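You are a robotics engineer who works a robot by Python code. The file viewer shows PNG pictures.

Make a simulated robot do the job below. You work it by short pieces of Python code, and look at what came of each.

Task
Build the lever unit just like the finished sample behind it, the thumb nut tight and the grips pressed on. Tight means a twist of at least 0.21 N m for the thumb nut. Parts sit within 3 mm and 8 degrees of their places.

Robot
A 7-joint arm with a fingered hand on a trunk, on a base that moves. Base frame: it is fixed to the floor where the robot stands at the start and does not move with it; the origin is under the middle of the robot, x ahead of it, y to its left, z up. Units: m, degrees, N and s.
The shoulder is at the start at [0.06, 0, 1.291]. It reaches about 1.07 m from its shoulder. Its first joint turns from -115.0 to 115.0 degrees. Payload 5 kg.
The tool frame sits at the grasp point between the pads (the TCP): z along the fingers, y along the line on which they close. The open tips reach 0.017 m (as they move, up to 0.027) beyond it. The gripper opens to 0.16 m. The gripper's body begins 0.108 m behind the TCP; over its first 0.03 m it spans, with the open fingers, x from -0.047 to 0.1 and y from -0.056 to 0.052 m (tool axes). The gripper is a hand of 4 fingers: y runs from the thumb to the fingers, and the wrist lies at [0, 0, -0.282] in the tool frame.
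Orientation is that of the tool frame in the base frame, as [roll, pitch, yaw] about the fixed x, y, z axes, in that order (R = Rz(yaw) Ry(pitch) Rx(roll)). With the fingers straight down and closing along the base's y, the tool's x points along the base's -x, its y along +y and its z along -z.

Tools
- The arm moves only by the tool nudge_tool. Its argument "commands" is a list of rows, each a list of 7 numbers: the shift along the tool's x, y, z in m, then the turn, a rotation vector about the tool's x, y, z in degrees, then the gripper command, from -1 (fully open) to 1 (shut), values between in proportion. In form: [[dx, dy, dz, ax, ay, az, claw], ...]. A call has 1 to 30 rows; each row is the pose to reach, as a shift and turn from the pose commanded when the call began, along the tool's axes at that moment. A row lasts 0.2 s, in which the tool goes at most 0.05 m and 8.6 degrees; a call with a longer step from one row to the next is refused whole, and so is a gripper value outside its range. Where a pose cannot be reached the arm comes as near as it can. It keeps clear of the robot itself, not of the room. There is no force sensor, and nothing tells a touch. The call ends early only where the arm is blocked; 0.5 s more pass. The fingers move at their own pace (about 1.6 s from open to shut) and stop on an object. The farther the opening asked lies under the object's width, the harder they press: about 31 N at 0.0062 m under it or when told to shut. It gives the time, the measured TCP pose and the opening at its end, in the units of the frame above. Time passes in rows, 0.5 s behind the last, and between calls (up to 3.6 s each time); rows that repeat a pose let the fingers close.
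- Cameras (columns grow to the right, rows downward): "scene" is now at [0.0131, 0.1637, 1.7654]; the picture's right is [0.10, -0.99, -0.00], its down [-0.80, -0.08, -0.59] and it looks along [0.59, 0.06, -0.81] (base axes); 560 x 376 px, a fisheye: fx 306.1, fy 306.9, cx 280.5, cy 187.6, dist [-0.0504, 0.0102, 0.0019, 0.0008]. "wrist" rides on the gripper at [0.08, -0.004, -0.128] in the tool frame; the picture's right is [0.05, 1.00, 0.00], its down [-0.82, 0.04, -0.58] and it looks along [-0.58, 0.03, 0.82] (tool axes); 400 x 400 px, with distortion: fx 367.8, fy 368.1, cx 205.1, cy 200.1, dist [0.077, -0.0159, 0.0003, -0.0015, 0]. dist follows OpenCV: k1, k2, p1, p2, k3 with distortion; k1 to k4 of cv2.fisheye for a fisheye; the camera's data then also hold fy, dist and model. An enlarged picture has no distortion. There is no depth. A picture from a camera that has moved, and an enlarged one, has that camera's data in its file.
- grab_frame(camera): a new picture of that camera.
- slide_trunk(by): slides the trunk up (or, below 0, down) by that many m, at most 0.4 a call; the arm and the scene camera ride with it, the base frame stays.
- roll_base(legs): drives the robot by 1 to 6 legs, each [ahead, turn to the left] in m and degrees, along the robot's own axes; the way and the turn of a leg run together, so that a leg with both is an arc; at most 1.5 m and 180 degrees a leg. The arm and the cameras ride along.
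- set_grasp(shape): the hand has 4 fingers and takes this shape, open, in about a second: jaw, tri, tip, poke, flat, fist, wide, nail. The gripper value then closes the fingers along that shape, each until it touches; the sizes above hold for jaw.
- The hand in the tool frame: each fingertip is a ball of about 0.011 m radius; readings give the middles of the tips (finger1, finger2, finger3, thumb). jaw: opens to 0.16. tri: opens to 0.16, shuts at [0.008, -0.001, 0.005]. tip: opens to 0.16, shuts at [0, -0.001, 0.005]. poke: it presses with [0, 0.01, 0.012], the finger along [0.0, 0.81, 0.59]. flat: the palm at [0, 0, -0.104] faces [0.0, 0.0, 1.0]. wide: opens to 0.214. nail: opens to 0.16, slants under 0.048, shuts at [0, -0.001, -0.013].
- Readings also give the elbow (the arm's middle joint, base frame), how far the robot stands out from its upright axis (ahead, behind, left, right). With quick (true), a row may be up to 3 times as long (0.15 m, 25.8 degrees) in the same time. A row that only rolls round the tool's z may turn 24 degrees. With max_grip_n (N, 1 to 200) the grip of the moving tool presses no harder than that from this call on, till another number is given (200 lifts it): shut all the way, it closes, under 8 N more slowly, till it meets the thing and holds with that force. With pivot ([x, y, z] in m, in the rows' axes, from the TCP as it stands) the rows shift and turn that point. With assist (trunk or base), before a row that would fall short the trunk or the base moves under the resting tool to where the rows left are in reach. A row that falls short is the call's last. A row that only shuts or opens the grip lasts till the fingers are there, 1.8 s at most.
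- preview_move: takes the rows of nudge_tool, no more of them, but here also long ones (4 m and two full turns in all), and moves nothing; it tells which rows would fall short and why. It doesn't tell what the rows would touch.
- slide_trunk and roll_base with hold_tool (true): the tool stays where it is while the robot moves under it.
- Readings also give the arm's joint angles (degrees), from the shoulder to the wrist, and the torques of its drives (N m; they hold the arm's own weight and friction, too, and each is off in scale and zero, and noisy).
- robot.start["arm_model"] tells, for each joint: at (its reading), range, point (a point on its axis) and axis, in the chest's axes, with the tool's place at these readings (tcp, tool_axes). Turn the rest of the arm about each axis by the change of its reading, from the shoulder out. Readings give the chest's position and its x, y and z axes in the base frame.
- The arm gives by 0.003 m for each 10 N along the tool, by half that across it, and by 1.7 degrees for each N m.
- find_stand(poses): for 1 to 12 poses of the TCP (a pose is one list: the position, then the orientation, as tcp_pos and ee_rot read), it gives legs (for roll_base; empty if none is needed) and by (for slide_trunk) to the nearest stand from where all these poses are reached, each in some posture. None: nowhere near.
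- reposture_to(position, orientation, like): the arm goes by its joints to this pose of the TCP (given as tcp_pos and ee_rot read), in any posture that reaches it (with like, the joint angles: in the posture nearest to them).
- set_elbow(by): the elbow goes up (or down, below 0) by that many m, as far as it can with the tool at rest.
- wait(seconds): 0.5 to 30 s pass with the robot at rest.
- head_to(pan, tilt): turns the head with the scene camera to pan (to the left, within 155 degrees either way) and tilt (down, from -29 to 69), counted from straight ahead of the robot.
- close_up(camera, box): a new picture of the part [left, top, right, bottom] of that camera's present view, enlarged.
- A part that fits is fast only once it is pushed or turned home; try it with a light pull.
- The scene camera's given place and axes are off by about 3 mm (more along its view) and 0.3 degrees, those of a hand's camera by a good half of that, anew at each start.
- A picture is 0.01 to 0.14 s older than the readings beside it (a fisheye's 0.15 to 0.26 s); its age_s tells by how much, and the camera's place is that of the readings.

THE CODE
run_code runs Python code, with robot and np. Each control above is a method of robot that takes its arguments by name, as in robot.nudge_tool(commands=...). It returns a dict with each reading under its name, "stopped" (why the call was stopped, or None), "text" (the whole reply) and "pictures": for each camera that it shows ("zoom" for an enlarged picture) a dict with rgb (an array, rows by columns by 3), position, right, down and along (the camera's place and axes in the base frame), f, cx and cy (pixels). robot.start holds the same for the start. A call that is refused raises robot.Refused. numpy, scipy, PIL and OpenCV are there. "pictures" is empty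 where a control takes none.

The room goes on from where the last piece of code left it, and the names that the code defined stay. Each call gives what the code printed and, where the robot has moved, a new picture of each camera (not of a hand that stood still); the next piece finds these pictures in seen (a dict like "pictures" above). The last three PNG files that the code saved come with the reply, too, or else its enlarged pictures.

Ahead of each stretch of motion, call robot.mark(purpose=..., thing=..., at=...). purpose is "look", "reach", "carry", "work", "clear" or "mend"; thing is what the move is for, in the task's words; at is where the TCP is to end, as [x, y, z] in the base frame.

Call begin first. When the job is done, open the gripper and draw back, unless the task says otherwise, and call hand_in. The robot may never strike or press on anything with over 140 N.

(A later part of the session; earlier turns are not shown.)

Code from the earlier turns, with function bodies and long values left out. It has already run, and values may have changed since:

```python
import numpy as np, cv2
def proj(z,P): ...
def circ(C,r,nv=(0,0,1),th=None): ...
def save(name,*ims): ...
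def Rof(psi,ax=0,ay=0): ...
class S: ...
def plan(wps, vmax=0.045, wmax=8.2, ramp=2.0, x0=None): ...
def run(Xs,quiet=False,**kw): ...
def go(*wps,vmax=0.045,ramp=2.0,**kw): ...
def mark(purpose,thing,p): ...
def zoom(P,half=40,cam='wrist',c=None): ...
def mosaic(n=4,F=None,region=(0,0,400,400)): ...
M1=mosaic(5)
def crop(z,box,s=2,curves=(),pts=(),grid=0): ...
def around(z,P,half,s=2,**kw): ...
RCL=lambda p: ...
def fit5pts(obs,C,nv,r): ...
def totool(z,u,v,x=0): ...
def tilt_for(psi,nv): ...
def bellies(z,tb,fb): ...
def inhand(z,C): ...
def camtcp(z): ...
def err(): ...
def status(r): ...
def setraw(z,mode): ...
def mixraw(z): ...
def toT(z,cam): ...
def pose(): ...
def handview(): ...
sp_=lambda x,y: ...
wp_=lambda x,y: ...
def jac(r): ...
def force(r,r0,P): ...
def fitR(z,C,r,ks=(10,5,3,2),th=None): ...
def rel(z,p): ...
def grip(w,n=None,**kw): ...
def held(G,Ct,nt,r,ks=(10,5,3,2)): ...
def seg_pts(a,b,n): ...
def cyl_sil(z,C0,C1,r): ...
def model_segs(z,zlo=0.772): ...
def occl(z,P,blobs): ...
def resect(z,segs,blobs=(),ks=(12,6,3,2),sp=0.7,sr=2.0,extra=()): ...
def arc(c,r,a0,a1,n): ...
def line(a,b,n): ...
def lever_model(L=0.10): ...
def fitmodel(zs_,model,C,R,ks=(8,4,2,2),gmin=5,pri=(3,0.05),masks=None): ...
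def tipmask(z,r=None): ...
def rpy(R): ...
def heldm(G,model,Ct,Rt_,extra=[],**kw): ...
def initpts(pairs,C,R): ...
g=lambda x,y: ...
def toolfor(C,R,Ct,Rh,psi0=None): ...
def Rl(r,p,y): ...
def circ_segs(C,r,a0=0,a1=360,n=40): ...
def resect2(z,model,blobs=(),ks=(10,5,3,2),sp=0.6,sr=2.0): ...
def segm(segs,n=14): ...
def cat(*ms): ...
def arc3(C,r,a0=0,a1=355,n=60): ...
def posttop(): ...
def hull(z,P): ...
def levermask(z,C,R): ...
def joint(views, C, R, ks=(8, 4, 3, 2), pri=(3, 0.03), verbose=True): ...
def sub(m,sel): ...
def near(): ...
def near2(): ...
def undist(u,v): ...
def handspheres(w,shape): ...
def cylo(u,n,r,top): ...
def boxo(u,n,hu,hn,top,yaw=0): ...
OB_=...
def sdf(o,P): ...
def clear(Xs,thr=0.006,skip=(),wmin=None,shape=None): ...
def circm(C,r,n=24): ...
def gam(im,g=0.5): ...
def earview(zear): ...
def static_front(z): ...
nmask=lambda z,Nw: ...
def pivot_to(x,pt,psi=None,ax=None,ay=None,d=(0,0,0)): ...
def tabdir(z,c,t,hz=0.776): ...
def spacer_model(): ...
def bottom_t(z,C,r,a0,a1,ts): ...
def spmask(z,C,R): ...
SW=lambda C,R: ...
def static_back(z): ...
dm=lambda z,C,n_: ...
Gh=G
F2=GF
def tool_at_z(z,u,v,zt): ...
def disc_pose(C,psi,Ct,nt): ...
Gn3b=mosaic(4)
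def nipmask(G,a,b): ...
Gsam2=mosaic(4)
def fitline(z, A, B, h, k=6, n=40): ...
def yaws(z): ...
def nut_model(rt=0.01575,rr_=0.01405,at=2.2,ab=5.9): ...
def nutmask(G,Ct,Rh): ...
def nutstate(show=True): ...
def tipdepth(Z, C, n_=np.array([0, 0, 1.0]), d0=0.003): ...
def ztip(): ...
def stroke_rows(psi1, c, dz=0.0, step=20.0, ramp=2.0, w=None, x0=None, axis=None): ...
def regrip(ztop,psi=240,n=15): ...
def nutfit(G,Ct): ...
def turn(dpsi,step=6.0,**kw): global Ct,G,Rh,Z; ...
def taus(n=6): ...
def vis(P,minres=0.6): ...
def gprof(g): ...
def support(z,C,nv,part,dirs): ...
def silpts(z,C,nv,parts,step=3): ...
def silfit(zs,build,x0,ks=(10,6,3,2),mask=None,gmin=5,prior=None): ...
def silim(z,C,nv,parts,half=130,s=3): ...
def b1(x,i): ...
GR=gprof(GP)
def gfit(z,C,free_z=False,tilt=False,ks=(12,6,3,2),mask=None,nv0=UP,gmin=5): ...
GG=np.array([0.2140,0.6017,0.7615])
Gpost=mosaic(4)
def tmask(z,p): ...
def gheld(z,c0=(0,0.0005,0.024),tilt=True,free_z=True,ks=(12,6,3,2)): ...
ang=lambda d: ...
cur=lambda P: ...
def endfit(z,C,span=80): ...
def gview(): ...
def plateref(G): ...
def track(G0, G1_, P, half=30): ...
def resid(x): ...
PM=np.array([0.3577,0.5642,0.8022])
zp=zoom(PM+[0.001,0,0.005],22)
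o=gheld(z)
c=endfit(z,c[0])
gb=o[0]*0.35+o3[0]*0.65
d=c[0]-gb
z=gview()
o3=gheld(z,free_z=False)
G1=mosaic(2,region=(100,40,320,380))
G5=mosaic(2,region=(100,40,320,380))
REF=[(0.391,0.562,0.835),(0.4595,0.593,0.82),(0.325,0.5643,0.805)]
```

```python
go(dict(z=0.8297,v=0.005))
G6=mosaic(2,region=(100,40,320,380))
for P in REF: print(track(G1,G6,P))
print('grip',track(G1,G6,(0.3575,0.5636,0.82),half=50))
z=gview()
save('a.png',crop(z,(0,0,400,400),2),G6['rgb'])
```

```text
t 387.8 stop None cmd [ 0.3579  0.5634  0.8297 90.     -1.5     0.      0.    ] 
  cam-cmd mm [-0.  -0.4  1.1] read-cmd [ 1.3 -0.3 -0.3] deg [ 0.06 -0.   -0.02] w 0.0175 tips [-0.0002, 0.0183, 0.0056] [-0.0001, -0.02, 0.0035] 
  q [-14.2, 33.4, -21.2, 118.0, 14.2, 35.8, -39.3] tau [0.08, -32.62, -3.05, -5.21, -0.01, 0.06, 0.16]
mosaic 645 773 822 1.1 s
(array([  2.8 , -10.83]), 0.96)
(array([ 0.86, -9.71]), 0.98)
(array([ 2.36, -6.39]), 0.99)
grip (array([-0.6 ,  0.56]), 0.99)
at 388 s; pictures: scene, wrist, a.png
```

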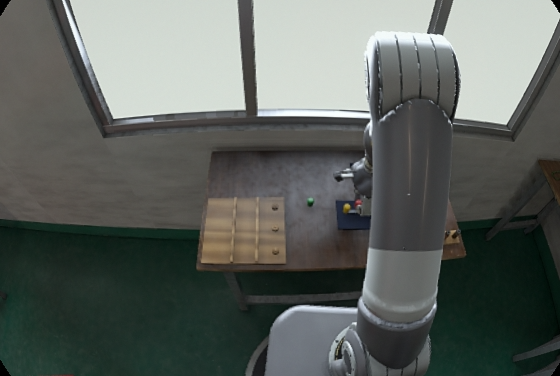

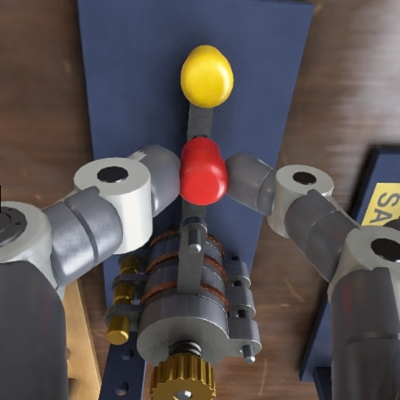

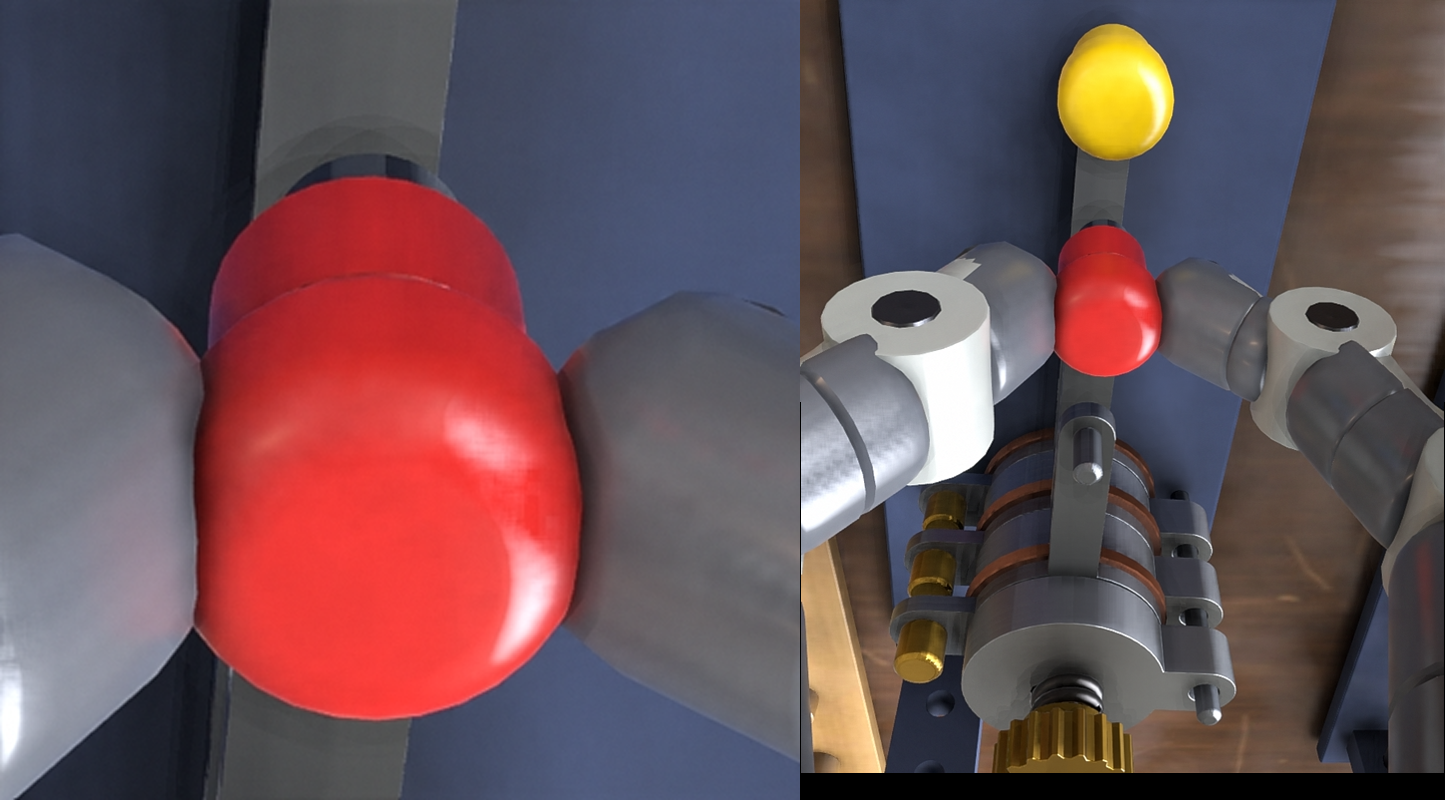

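```python
mark('mend','red grip',[0.3579,0.5634,0.8275])
X=np.vstack([plan([dict(z=0.8420,v=0.006)]),plan([dict(z=0.8270,v=0.004)],x0=np.r_[S.x[:2],0.8420,S.x[3:]])])
run(X)
G4=mosaic(2,region=(100,40,320,380))
t=[track(G1,G4,P)[0] for P in REF]; print(t)
if t[0][1]>-6:
    mark('work','red grip',[0.3579,0.5634,0.826])
    go(dict(z=0.8130,v=0.003))
    G5=mosaic(2,region=(100,40,320,380))
    print([track(G1,G5,P)[0] for P in REF],'grip',track(G1,G5,(0.3575,0.5636,0.82),half=50))
    go(dict(z=0.8283,v=0.004))
    G6=mosaic(2,region=(100,40,320,380))
    print([track(G1,G6,P)[0] for P in REF],'grip',track(G1,G6,(0.3575,0.5636,0.82),half=50))
z=gview()
save('a.png',crop(z,(0,0,400,400),2),G6['rgb'])
```

```text
t 390.2 stop None cmd [ 0.3579  0.5634  0.827  90.     -1.5     0.      0.    ] 
  cam-cmd mm [ 0.1 -0.7  0.8] read-cmd [ 0.6 -1.3 -0.2] deg [-0.06  0.04 -0.01] w 0.0175 tips [-0.0002, 0.0183, 0.0056] [-0.0001, -0.02, 0.0035] 
  q [-13.9, 33.8, -20.9, 117.8, 14.2, 35.6, -39.2] tau [0.52, -33.48, -2.46, -5.78, -0.04, -0.13, 0.07]
mosaic 645 773 822 1.0 s
[array([ 0.73, -2.14]), array([ 1.06, -1.37]), array([ 1.94, -1.23])]
t 391.7 stop None cmd [ 0.3579  0.5634  0.813  90.     -1.5     0.      0.    ] 
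  cam-cmd mm [-0.5 -0.2 11.7] read-cmd [ 0.4 -2.1  9.9] deg [ 0.27  0.06 -0.04] w 0.0188 tips [-0.0001, 0.0178, 0.0049] [-0.0001, -0.0191, 0.0025] 
  q [-13.5, 34.2, -20.4, 117.9, 14.9, 34.7, -39.3] tau [0.59, -13.09, -0.14, -1.39, 0.2, -0.76, 0.05]
mosaic 645 773 822 1.1 s
[array([3.7 , 9.33]), array([3.67, 8.23]), array([3.65, 4.35])] grip (array([-0.27,  5.57]), 0.97)
t 393.0 stop None cmd [ 0.3579  0.5634  0.8283 90.     -1.5     0.      0.    ] 
  cam-cmd mm [ 0.3  0.4 -1.9] read-cmd [ 0.1 -1.1 -3.2] deg [-0.09  0.05  0.05] w 0.0181 tips [-0.0002, 0.0178, 0.0054] [0.0001, -0.02, 0.003] 
  q [-13.8, 33.8, -20.7, 118.0, 14.2, 35.4, -39.1] tau [-0.75, -37.78, -2.56, -6.87, -0.08, 0.15, 0.21]
mosaic 645 773 822 1.1 s
[array([1.34, 2.78]), array([1.34, 2.79]), array([1.13, 0.19])] grip (array([-1.68,  0.46]), 0.99)
at 393 s; pictures: scene, wrist, a.png
```

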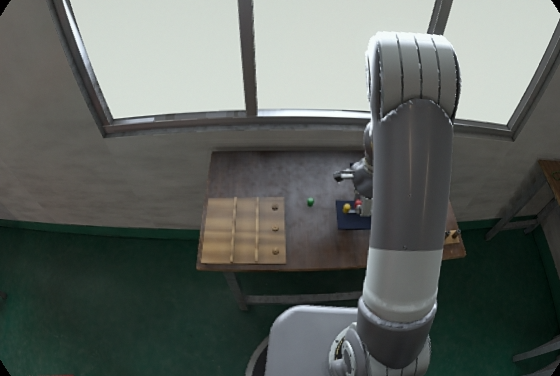

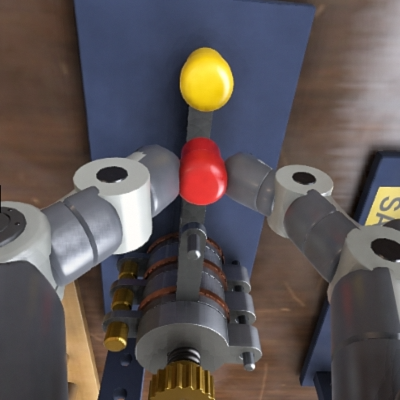

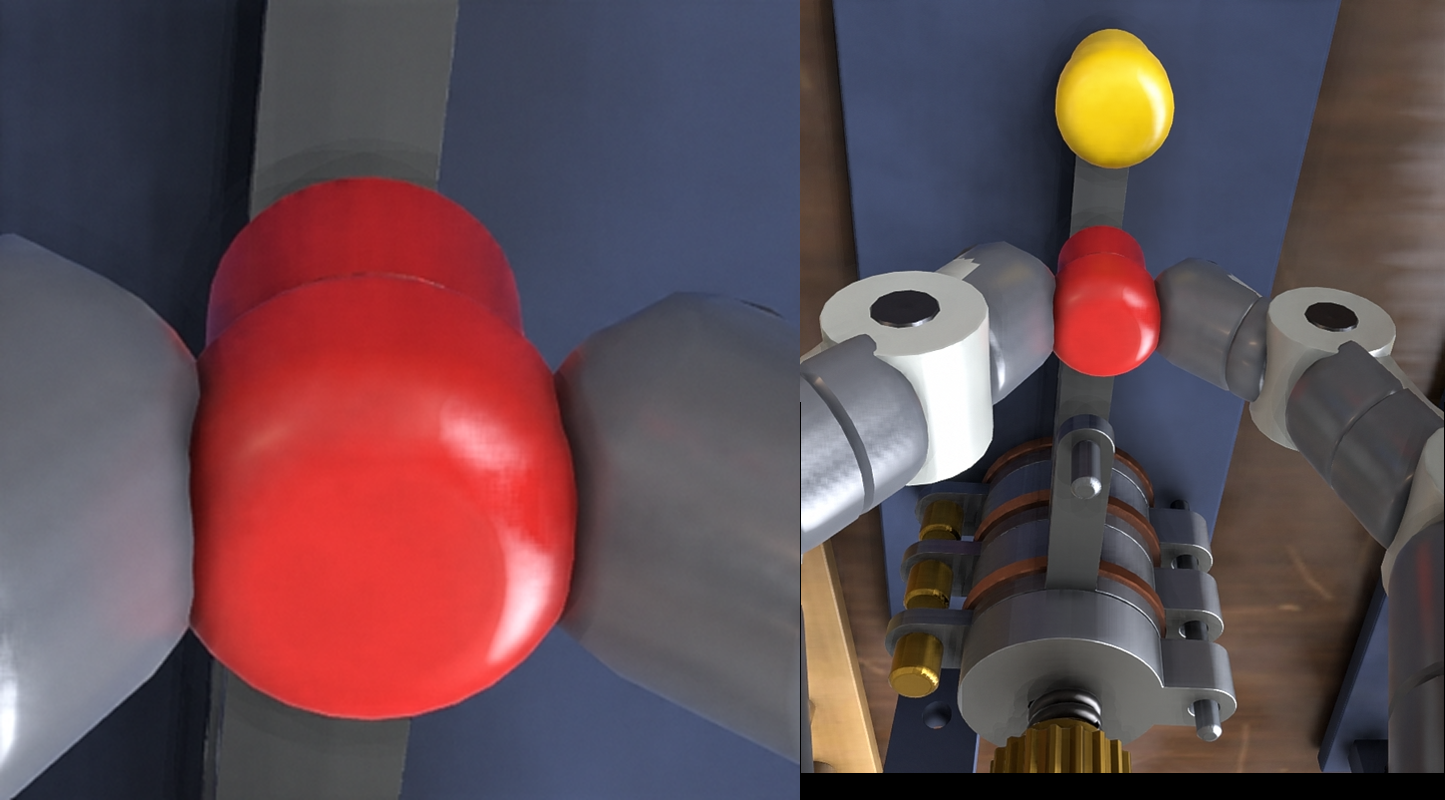

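```python
OB_.pop('pinM',None); OB_['redP']=cylo(0.3575,0.5636,0.011,0.830)
mark('clear','red grip',[0.3579,0.5634,0.86])
grip(0.038,quiet=True); S.sq=0
z=gview(); o=gfit(z,(0.3575,0.5636,0.8032),free_z=False,tilt=True); print(o)
X=plan([dict(z=0.866,r=0.015,v=0.025),dict(u=0.24,n=0.595,z=0.855,ax=0,r=0.04),dict(u=GG[0],n=GG[1],z=0.82)])
clear(X,0.015)
mark('reach','green grip',[*GG[:2],0.7855])
run(X)
z=zoom(GG+[0,0,0.014],45); o=gfit(z,GG); print(o, rel(z,o[0])); of=gfit(z,GG,free_z=True); print(of,rel(z,of[0]))
Ggr=mosaic(4)
save('a.png',silim(z,o[0],o[1],GR,half=200,s=1.5))
```

```text
(array([0.3574, 0.5637, 0.8044]), array([-0.0051,  0.0005,  1.    ]), 0.99, 255)
clear: {'sarms': (np.float64(9.0), 's3_0', 0.25), 'redP': (np.float64(6.1), 't0', 0.0)} rows 7
t 396.4 stop None cmd [ 0.214   0.6017  0.82   90.      0.      0.      0.038 ] 
  cam-cmd mm [-0.7 -0.1 -0.4] read-cmd [ 0.9 -1.8 -2. ] deg [ 0.24  0.02 -0.02] w 0.0382 tips [-0.0007, 0.0289, 0.0053] [0.0, -0.0314, 0.0041] 
  q [-30.7, 38.7, -21.3, 110.3, 12.8, 40.5, -22.4] tau [0.08, -37.57, -2.73, -6.79, 0.02, -0.12, 0.09]
(array([0.2148, 0.6024, 0.7615]), array([0., 0., 1.]), 1.0, 233) [0.2151 0.6024 0.7617]
(array([0.2146, 0.6024, 0.7618]), array([-0.,  0.,  1.]), 1.0, 231) [0.215  0.6024 0.762 ]
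mosaic 1428 1443 1328 6.7 s
at 396 s; pictures: scene, wrist, a.png
```

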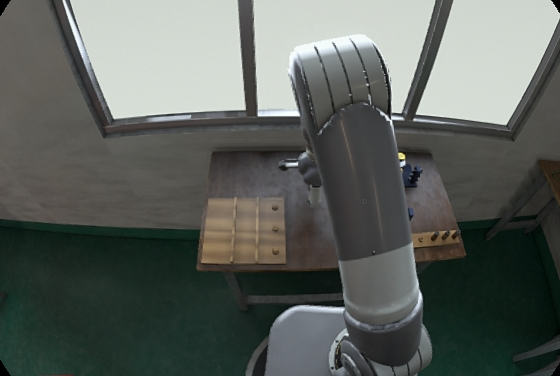

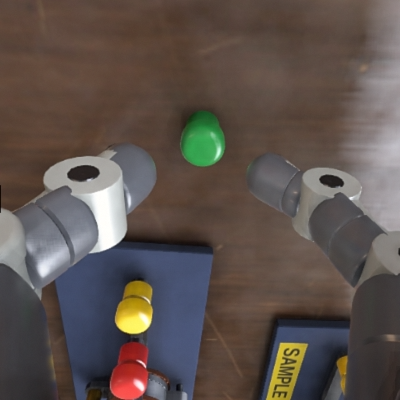

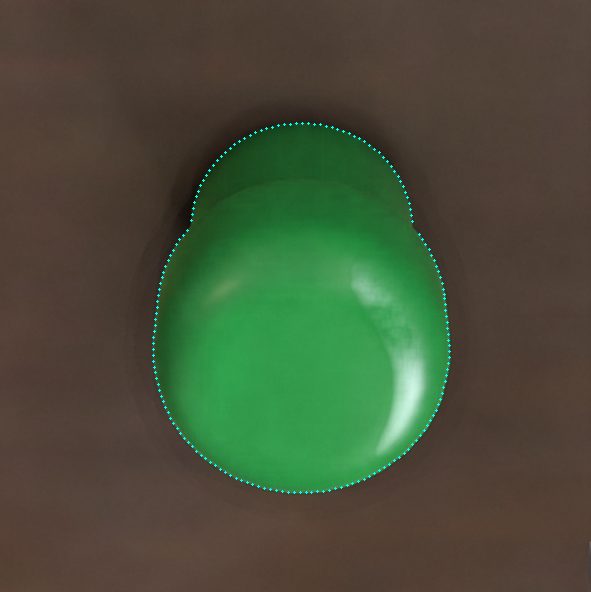

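```python
p=rel(z,o[0])-Rof(90)@[0.0002,0.0005,0]
go(dict(u=p[0],n=p[1],z=p[2]+0.0240,w=0.034,v=0.02))
z=near2(); o=gfit(z,GG,free_z=True); ih=inhand(z,o[0]); print(o,ih)
if abs(ih[0])<0.002 and abs(ih[1])<0.003 and 0.022<ih[2]<0.026:
    r=grip(0.0,24); print(r['fingertips']); S.sq=1
    z=near2(); o=gheld(z); o3=gheld(z,free_z=False)
save('a.png',silim(z,o[0],o[1],GR,half=200,s=1.5))
```

```text
t 397.7 stop None cmd [ 0.2153  0.6019  0.7857 90.      0.      0.      0.034 ] 
  cam-cmd mm [-1.5 -1.2  0.3] read-cmd [-0.1 -1.  -1.2] deg [ 0.07  0.06 -0.03] w 0.0345 tips [-0.0006, 0.0286, 0.006] [-0.0002, -0.03, 0.004] 
  q [-28.6, 42.6, -19.0, 109.7, 15.6, 36.6, -22.9] tau [0.0, -39.64, -2.9, -5.41, 0.01, -0.2, 0.11]
(array([0.2139, 0.6018, 0.7625]), array([-0.,  0.,  1.]), 0.96, 257) [0.0007 0.0005 0.0233]
t 399.2 stop None cmd [ 0.2153  0.6019  0.7857 90.      0.      0.      0.    ] 
  cam-cmd mm [-1.5 -1.4  0.6] read-cmd [-0.1 -1.1 -1. ] deg [ 0.11  0.07 -0.  ] w 0.0182 tips [0.0001, 0.0185, 0.0045] [-0.0006, -0.0188, 0.0032] 
  q [-28.6, 42.6, -19.0, 109.8, 15.6, 36.5, -23.0] tau [0.47, -37.35, -3.45, -6.06, 0.04, -0.08, 0.07]
[[0.0301, 0.113, -0.0057], [0.0001, 0.0185, 0.0045], [-0.0299, 0.1076, -0.0011], [-0.0006, -0.0188, 0.0032]]
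bottom in hand mm [ 0.84  0.89 22.04] axis tilt deg [0.7 1.8] T [0.2137 0.6022 0.764 ] (1.0, 130)
bottom in hand mm [ 0.06  0.92 24.  ] axis tilt deg [-1.3  2. ] T [0.2145 0.6022 0.762 ] (0.99, 132)
at 399 s; pictures: scene, wrist, a.png
```

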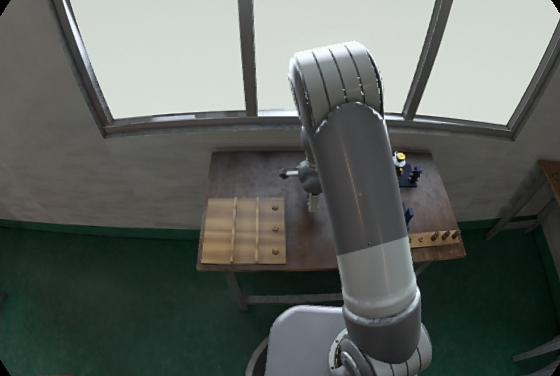

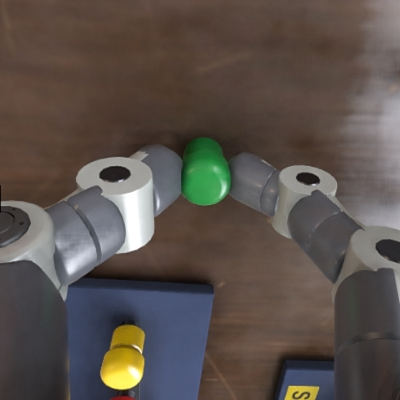

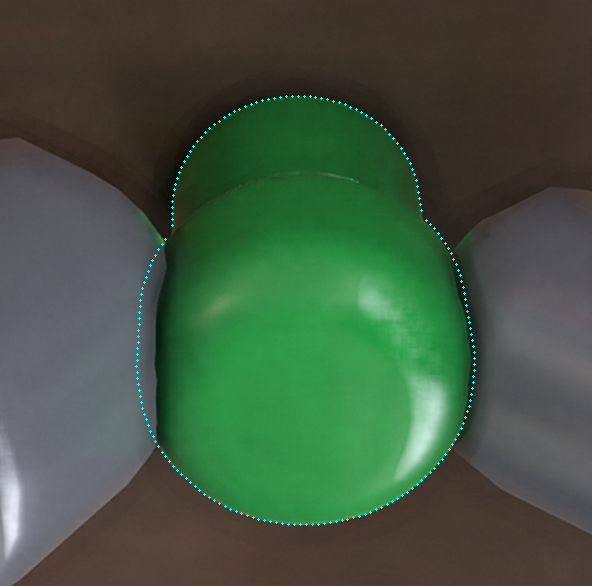

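```python
OB_.pop('green',None)
PS=np.array([0.3897,0.5612,0.8253])
X=plan([dict(u=0.235,n=0.597,z=0.875,r=0.04,v=0.035),dict(u=0.385,n=0.562,z=0.888,ax=-1.6,r=0.015),dict(u=PS[0]+0.0007,n=PS[1]-0.0005,z=0.8645,v=0.012)])
clear(X,0.02,wmin=0.02); print(X.round(3))
mark('carry','green grip',[PS[0],PS[1],0.85])
run(X,max_grip_n=31)
z=gview(); o=gheld(z); o3=gheld(z,free_z=False)
c=endfit(z,PS); print(c); gb=o[0]*0.35+o3[0]*0.65; d=c[0]-gb; print(d)
save('a.png',crop(z,(0,0,400,400),2,curves=[circ(c[0],0.0058),circ(o3[0],0.009)],grid=20))
```

```text
clear: {'table': (np.float64(13.4), 't0', 0.0), 'pinS': (np.float64(16.4), 't0', 9.0)} rows 10
[[ 0.217  0.602  0.793 90.     0.     0.     0.   ]
 [ 0.222  0.6    0.817 90.     0.     0.     0.   ]
 [ 0.231  0.598  0.849 90.    -0.014  0.     0.   ]
 [ 0.256  0.592  0.874 90.    -0.229  0.     0.   ]
 [ 0.297  0.583  0.88  90.    -0.656  0.     0.   ]
 [ 0.338  0.573  0.884 90.    -1.099  0.     0.   ]
 [ 0.378  0.564  0.886 90.    -1.521  0.     0.   ]
 [ 0.388  0.561  0.875 90.    -1.6    0.     0.   ]
 [ 0.39   0.561  0.867 90.    -1.6    0.     0.   ]
 [ 0.39   0.561  0.864 90.    -1.6    0.     0.   ]]
t 401.7 stop None cmd [ 0.3904  0.5607  0.8645 90.     -1.6     0.      0.    ] 
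  cam-cmd mm [ 0.5 -0.7  1.5] read-cmd [ 0.8 -0.3 -0.4] deg [-0.09 -0.09  0.18] w 0.0178 tips [0.0001, 0.0185, 0.0045] [-0.0006, -0.0188, 0.0032] 
  q [-12.8, 30.0, -24.2, 117.2, 10.7, 40.9, -42.8] tau [-0.17, -33.44, -2.84, -6.37, 0.1, -0.25, 0.13]
bottom in hand mm [ 1.01  0.97 21.49] axis tilt deg [1.1 2. ] T [0.3897 0.5619 0.8438] (1.0, 124)
bottom in hand mm [ 0.01  1.   24.  ] axis tilt deg [-1.5  2.3] T [0.3907 0.562  0.8413] (0.96, 124)
(array([0.3887, 0.5614, 0.8253]), 0.0058, 0.85)
[-0.0016 -0.0005 -0.0168]
at 402 s; pictures: scene, wrist, a.png
```

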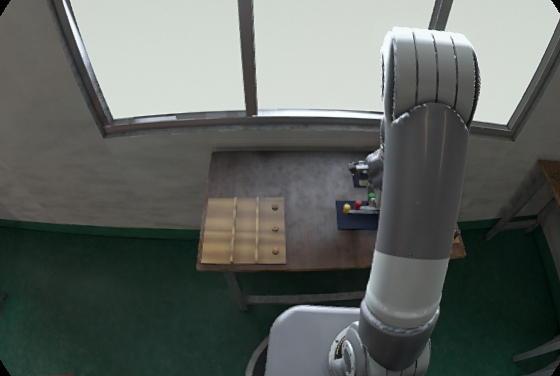

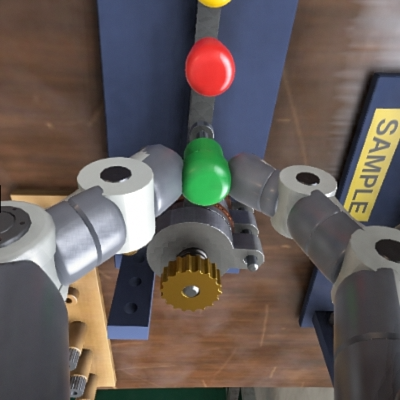

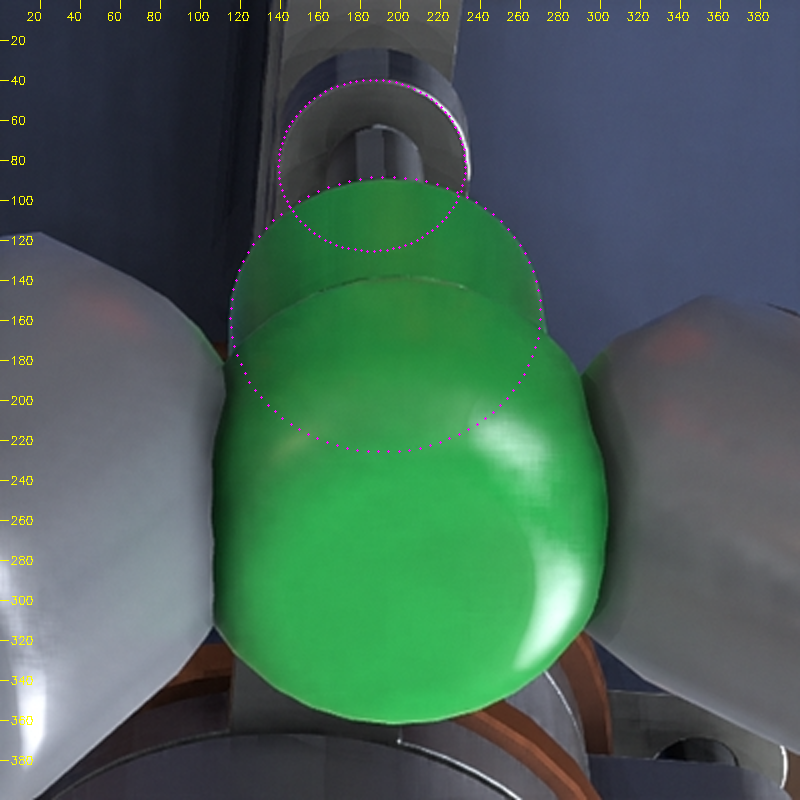

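```python
mark('work','green grip',[0.389,0.5602,0.849])
go(dict(d=[-0.0014,-0.0005,-0.003],v=0.003,r=0.001),dict(z=0.8497,v=0.003))
z=gview(); o3=gheld(z,free_z=False)
G1=mosaic(2,region=(100,40,320,380))
save('a.png',crop(z,(0,0,400,400),2),G1['rgb'])
```

```text
t 403.5 stop None cmd [ 0.389   0.5602  0.8497 90.     -1.6     0.      0.    ] 
  cam-cmd mm [ 0.  -0.9 -0.9] read-cmd [ 0.9 -0.9 -2.1] deg [-0.04 -0.17  0.15] w 0.0178 tips [0.0001, 0.0185, 0.0045] [-0.0006, -0.0188, 0.0032] 
  q [-12.0, 31.7, -23.1, 117.4, 12.4, 38.7, -43.0] tau [0.16, -33.59, -2.45, -6.33, -0.02, -0.11, 0.14]
bottom in hand mm [-0.01  1.02 24.  ] axis tilt deg [-1.6  2.3] T [0.3891 0.5614 0.8253] (0.98, 124)
mosaic 645 773 822 1.1 s
at 403 s; pictures: scene, wrist, a.png
```

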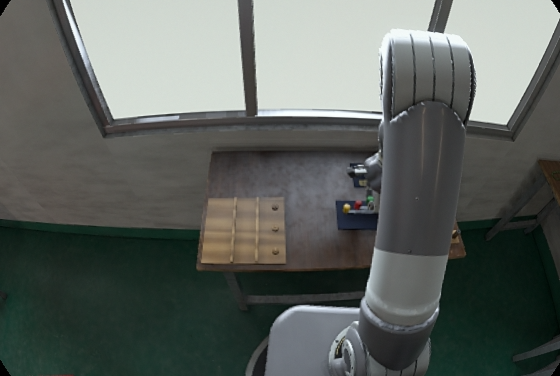

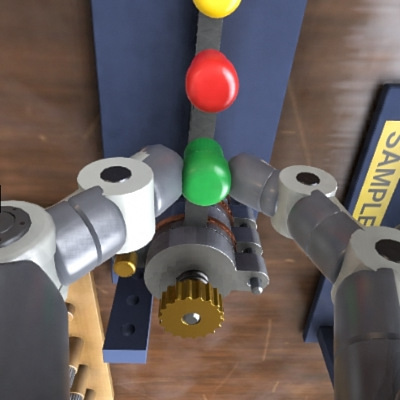

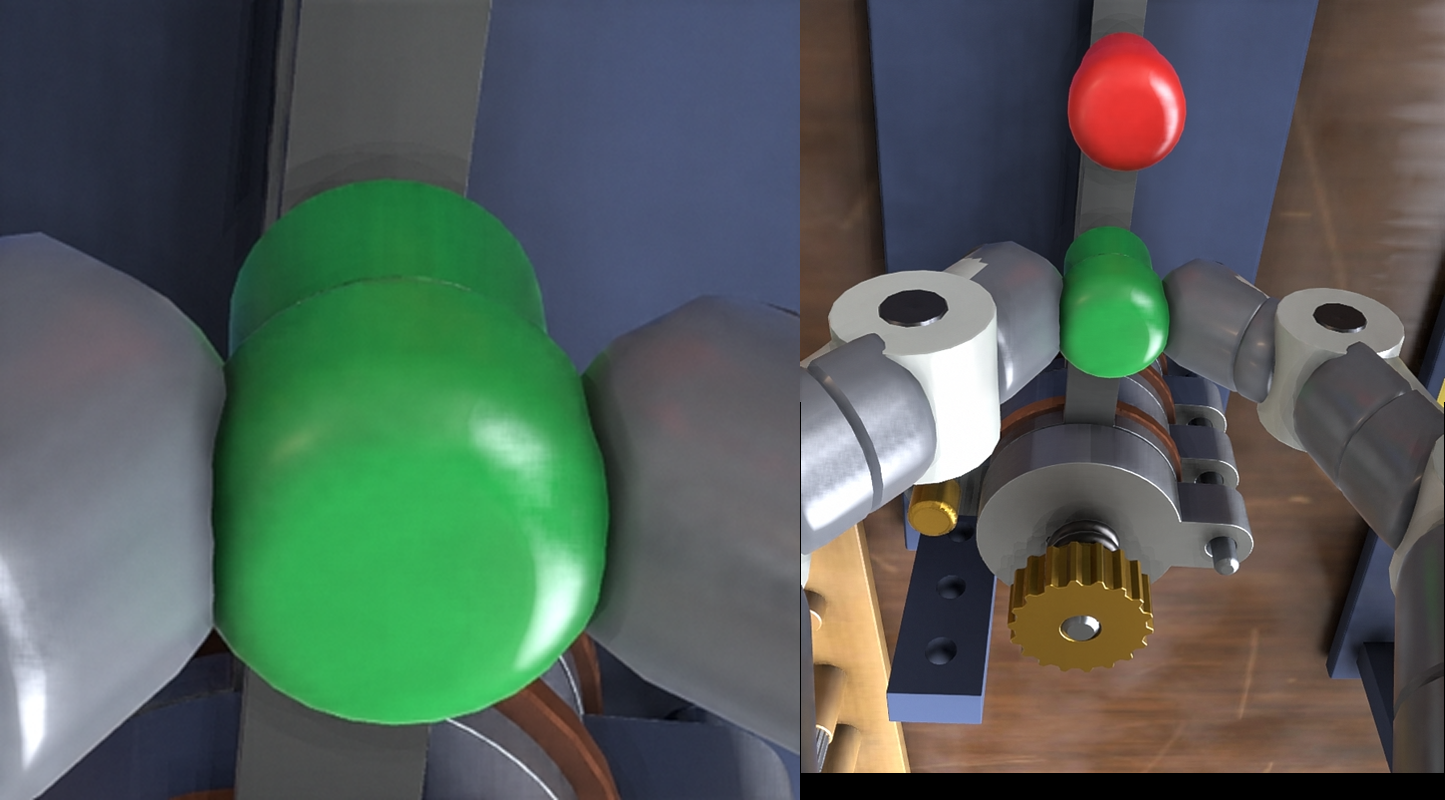

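```python
REF=[(0.458,0.558,0.866),(0.4595,0.593,0.845),(0.3575,0.5636,0.828)]
go(dict(z=0.8350,v=0.003))
G5=mosaic(2,region=(100,40,320,380))
print([track(G1,G5,P)[0] for P in REF],'grip',track(G1,G5,(0.389,0.5614,0.845),half=50))
go(dict(z=0.8505,v=0.004))
G6=mosaic(2,region=(100,40,320,380))
print([track(G1,G6,P)[0] for P in REF],'grip',track(G1,G6,(0.389,0.5614,0.845),half=50))
print([ (proj(G1,np.array(P)-[0,0,0.001])-proj(G1,np.array(P))).round(2) for P in REF])
z=gview()
save('a.png',crop(z,(0,0,400,400),2),G6['rgb'])
```

```text
t 405.0 stop None cmd [ 0.389   0.5602  0.835  90.     -1.6     0.      0.    ] 
  cam-cmd mm [ 1.   0.4 11.1] read-cmd [ 1.4 -0.3 11.2] deg [ 0.36 -0.17  0.  ] w 0.0192 tips [0.0001, 0.0185, 0.0045] [-0.0003, -0.0173, 0.0029] 
  q [-11.6, 32.1, -22.6, 117.5, 13.1, 37.8, -43.1] tau [-1.74, -13.57, -0.17, -1.23, 0.37, -0.68, 0.15]
mosaic 645 773 822 1.2 s
[array([ 2.16, 10.88]), array([3.06, 7.96]), array([1.79, 3.25])] grip (array([1.07, 5.79]), 0.99)
t 406.3 stop None cmd [ 0.389   0.5602  0.8505 90.     -1.6     0.      0.    ] 
  cam-cmd mm [-1.  -0.8 -2.1] read-cmd [ 1.7  0.4 -2.5] deg [-0.02 -0.14  0.02] w 0.0185 tips [0.0001, 0.0185, 0.0045] [0.0, -0.0199, 0.0029] 
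  q [-11.8, 31.6, -22.9, 117.5, 12.3, 38.5, -42.8] tau [-2.12, -36.74, -2.2, -6.54, 0.1, 0.57, 0.17]
mosaic 645 773 822 1.1 s
[array([-0.02,  4.13]), array([0.78, 3.35]), array([-0.01,  0.21])] grip (array([-0.78,  0.39]), 1.0)
[array([ 0.01, -3.89]), array([-0.59, -3.22]), array([-0.24, -1.82])]
at 406 s; pictures: scene, wrist, a.png
```

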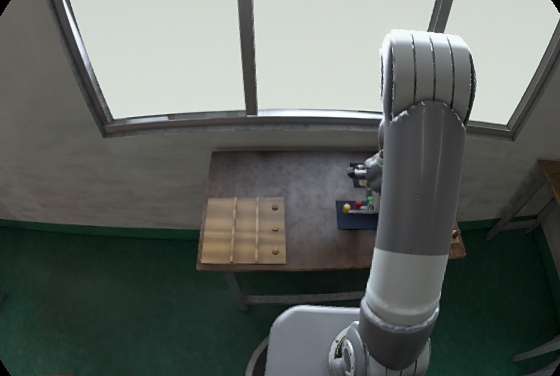

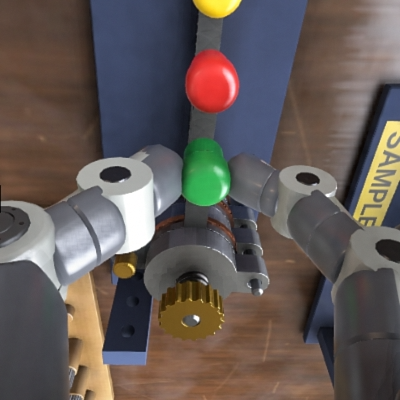

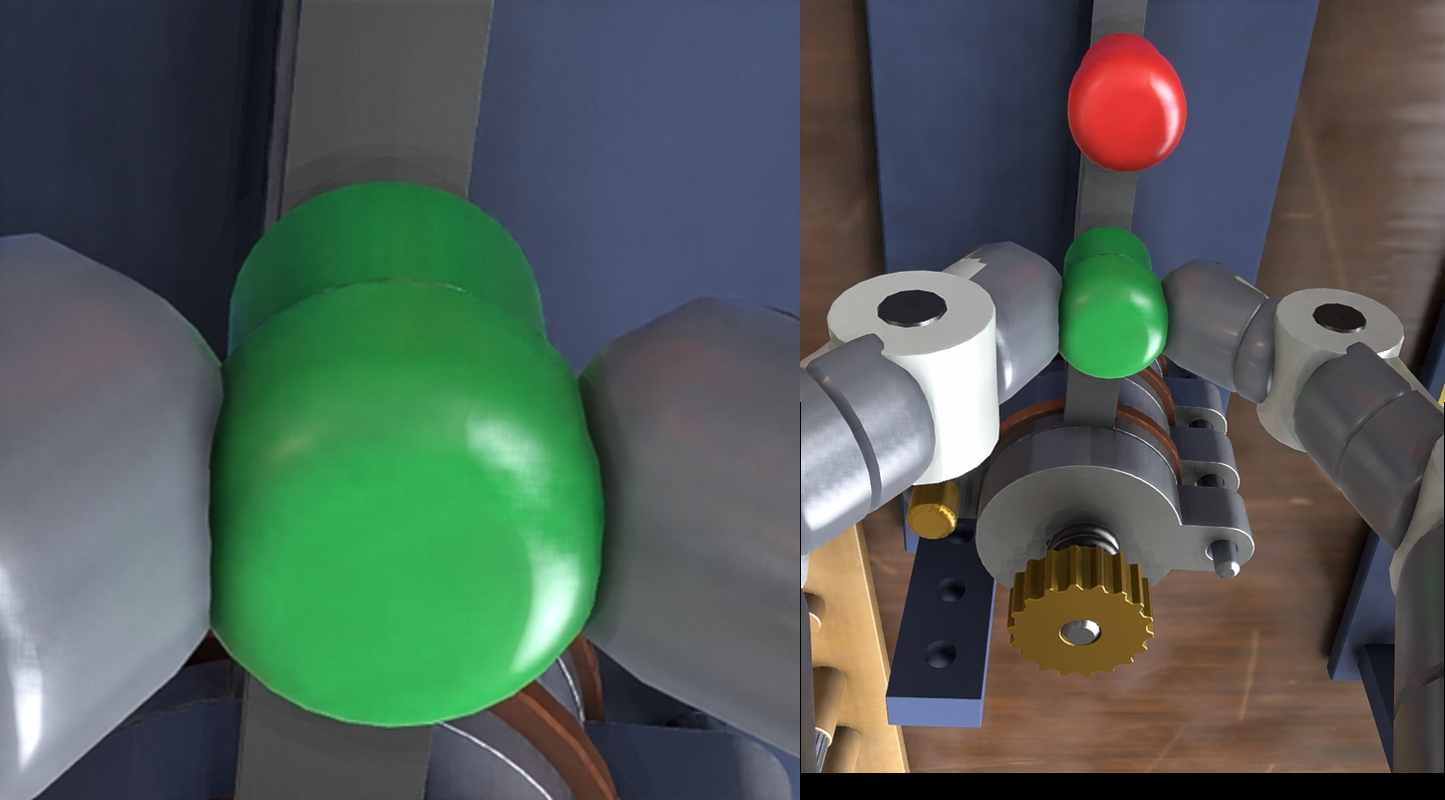

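```python
OB_.pop('pinS',None); OB_['greenP']=cylo(0.389,0.5614,0.011,0.8535)
mark('clear','green grip',[0.389,0.5602,0.89])
grip(0.038); S.sq=0
views={k:v for k,v in globals().items() if isinstance(v,dict) and 'rgb' in v and 'position' in v and 'cx' in v}
for nm,P in dict(a1=(0.62,0.456,0.80),a3=(0.708,0.457,0.8),hole=(0.5286,0.5185,0.808),sadj=(0.61,0.686,0.82)).items():
    print(nm,[(o[0],float(o[1]),o[2]) for o in vis(P,1.5)[:14]])
```

```text
t 407.8 stop None cmd [ 0.389   0.5602  0.8505 90.     -1.6     0.      0.038 ] 
  cam-cmd mm [0.6 0.  0.9] read-cmd [ 0.3 -0.1 -1. ] deg [ 0.03 -0.21  0.17] w 0.0383 tips [0.0004, 0.029, 0.0056] [0.0005, -0.0322, 0.004] 
  q [-11.9, 31.5, -22.9, 117.5, 12.2, 38.7, -42.7] tau [-0.06, -32.82, -2.82, -6.0, 0.0, -0.08, 0.09]
a1 [('Gn3b', 7.76, [0.491, 0.47, 0.918]), ('Gn3', 6.92, [0.491, 0.47, 0.943]), ('M1', 6.04, [0.7, 0.494, 1.07]), ('M2', 4.27, [0.291, 0.513, 1.06]), ('Gpost', 4.24, [0.405, 0.622, 0.996]), ('H1', 4.2, [0.422, 0.632, 1.013]), ('Gh', 3.94, [0.337, 0.554, 1.011]), ('Gh3', 3.89, [0.334, 0.558, 1.009]), ('Gpm', 3.79, [0.276, 0.558, 0.993]), ('GF', 3.24, [0.405, 0.622, 0.996]), ('Gtight', 3.24, [0.405, 0.622, 0.996]), ('ZW0', 3.0, [0.738, 0.04, 1.063])]
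a3 [('Gn3b', 6.0, [0.491, 0.47, 0.918]), ('Gn3', 5.49, [0.491, 0.47, 0.943]), ('H1', 3.92, [0.422, 0.632, 1.013]), ('Gpost', 3.85, [0.405, 0.622, 0.996]), ('M2', 3.8, [0.291, 0.513, 1.06]), ('ZW0', 2.98, [0.738, 0.04, 1.063]), ('GF', 2.94, [0.405, 0.622, 0.996]), ('Gtight', 2.94, [0.405, 0.622, 0.996])]
hole [('Gn3b', 12.42, [0.491, 0.47, 0.918]), ('Gn3', 10.41, [0.491, 0.47, 0.943]), ('L1', 7.5, [0.423, 0.632, 0.919]), ('NV', 7.37, [0.532, 0.385, 0.948]), ('G', 7.15, [0.468, 0.473, 1.011]), ('Gsam', 7.15, [0.468, 0.473, 1.011]), ('F2', 7.02, [0.574, 0.385, 0.943]), ('Gsam2', 6.2, [0.425, 0.484, 1.019]), ('Gpost', 5.42, [0.405, 0.622, 0.996]), ('H1', 5.25, [0.422, 0.632, 1.013]), ('M1', 5.18, [0.7, 0.494, 1.07]), ('M2', 4.82, [0.291, 0.513, 1.06]), ('Gh', 4.79, [0.337, 0.554, 1.011]), ('Gh3', 4.76, [0.334, 0.558, 1.009])]
sadj [('Gy', 11.24, [0.588, 0.693, 0.949]), ('Zsa', 5.02, [0.425, 0.484, 1.019]), ('Gsam2', 4.25, [0.425, 0.484, 1.019]), ('Gh3', 4.1, [0.334, 0.558, 1.009]), ('Gh', 4.07, [0.337, 0.554, 1.011]), ('M2', 4.0, [0.291, 0.513, 1.06]), ('Gpm', 3.91, [0.276, 0.558, 0.993])]
at 408 s; pictures: scene, wrist
```

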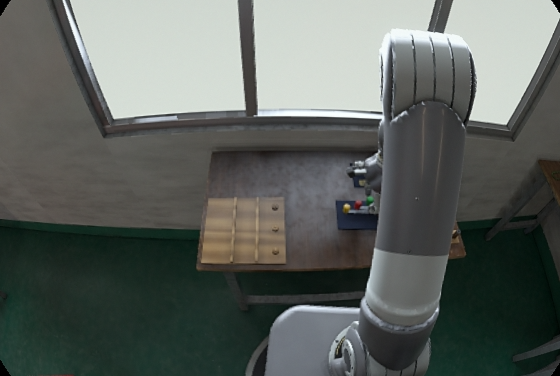

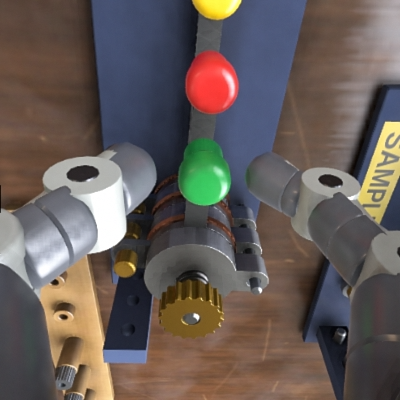

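```python
save('a.png',around(Gn3b,(0.655,0.456,0.795),260,2,grid=40),around(Gpost,(0.665,0.456,0.79),230,2,grid=40))
save('b.png',around(Gsam2,(0.597,0.686,0.81),200,2.4,grid=40),around(Gh,(0.597,0.686,0.81),200,2.4,grid=40))
save('c.png',around(M1,(0.528,0.5185,0.81),220,2,grid=40),around(F2,(0.528,0.5185,0.81),260,2,grid=40))
```

```text
at 408 s; pictures: a.png, b.png, c.png
```

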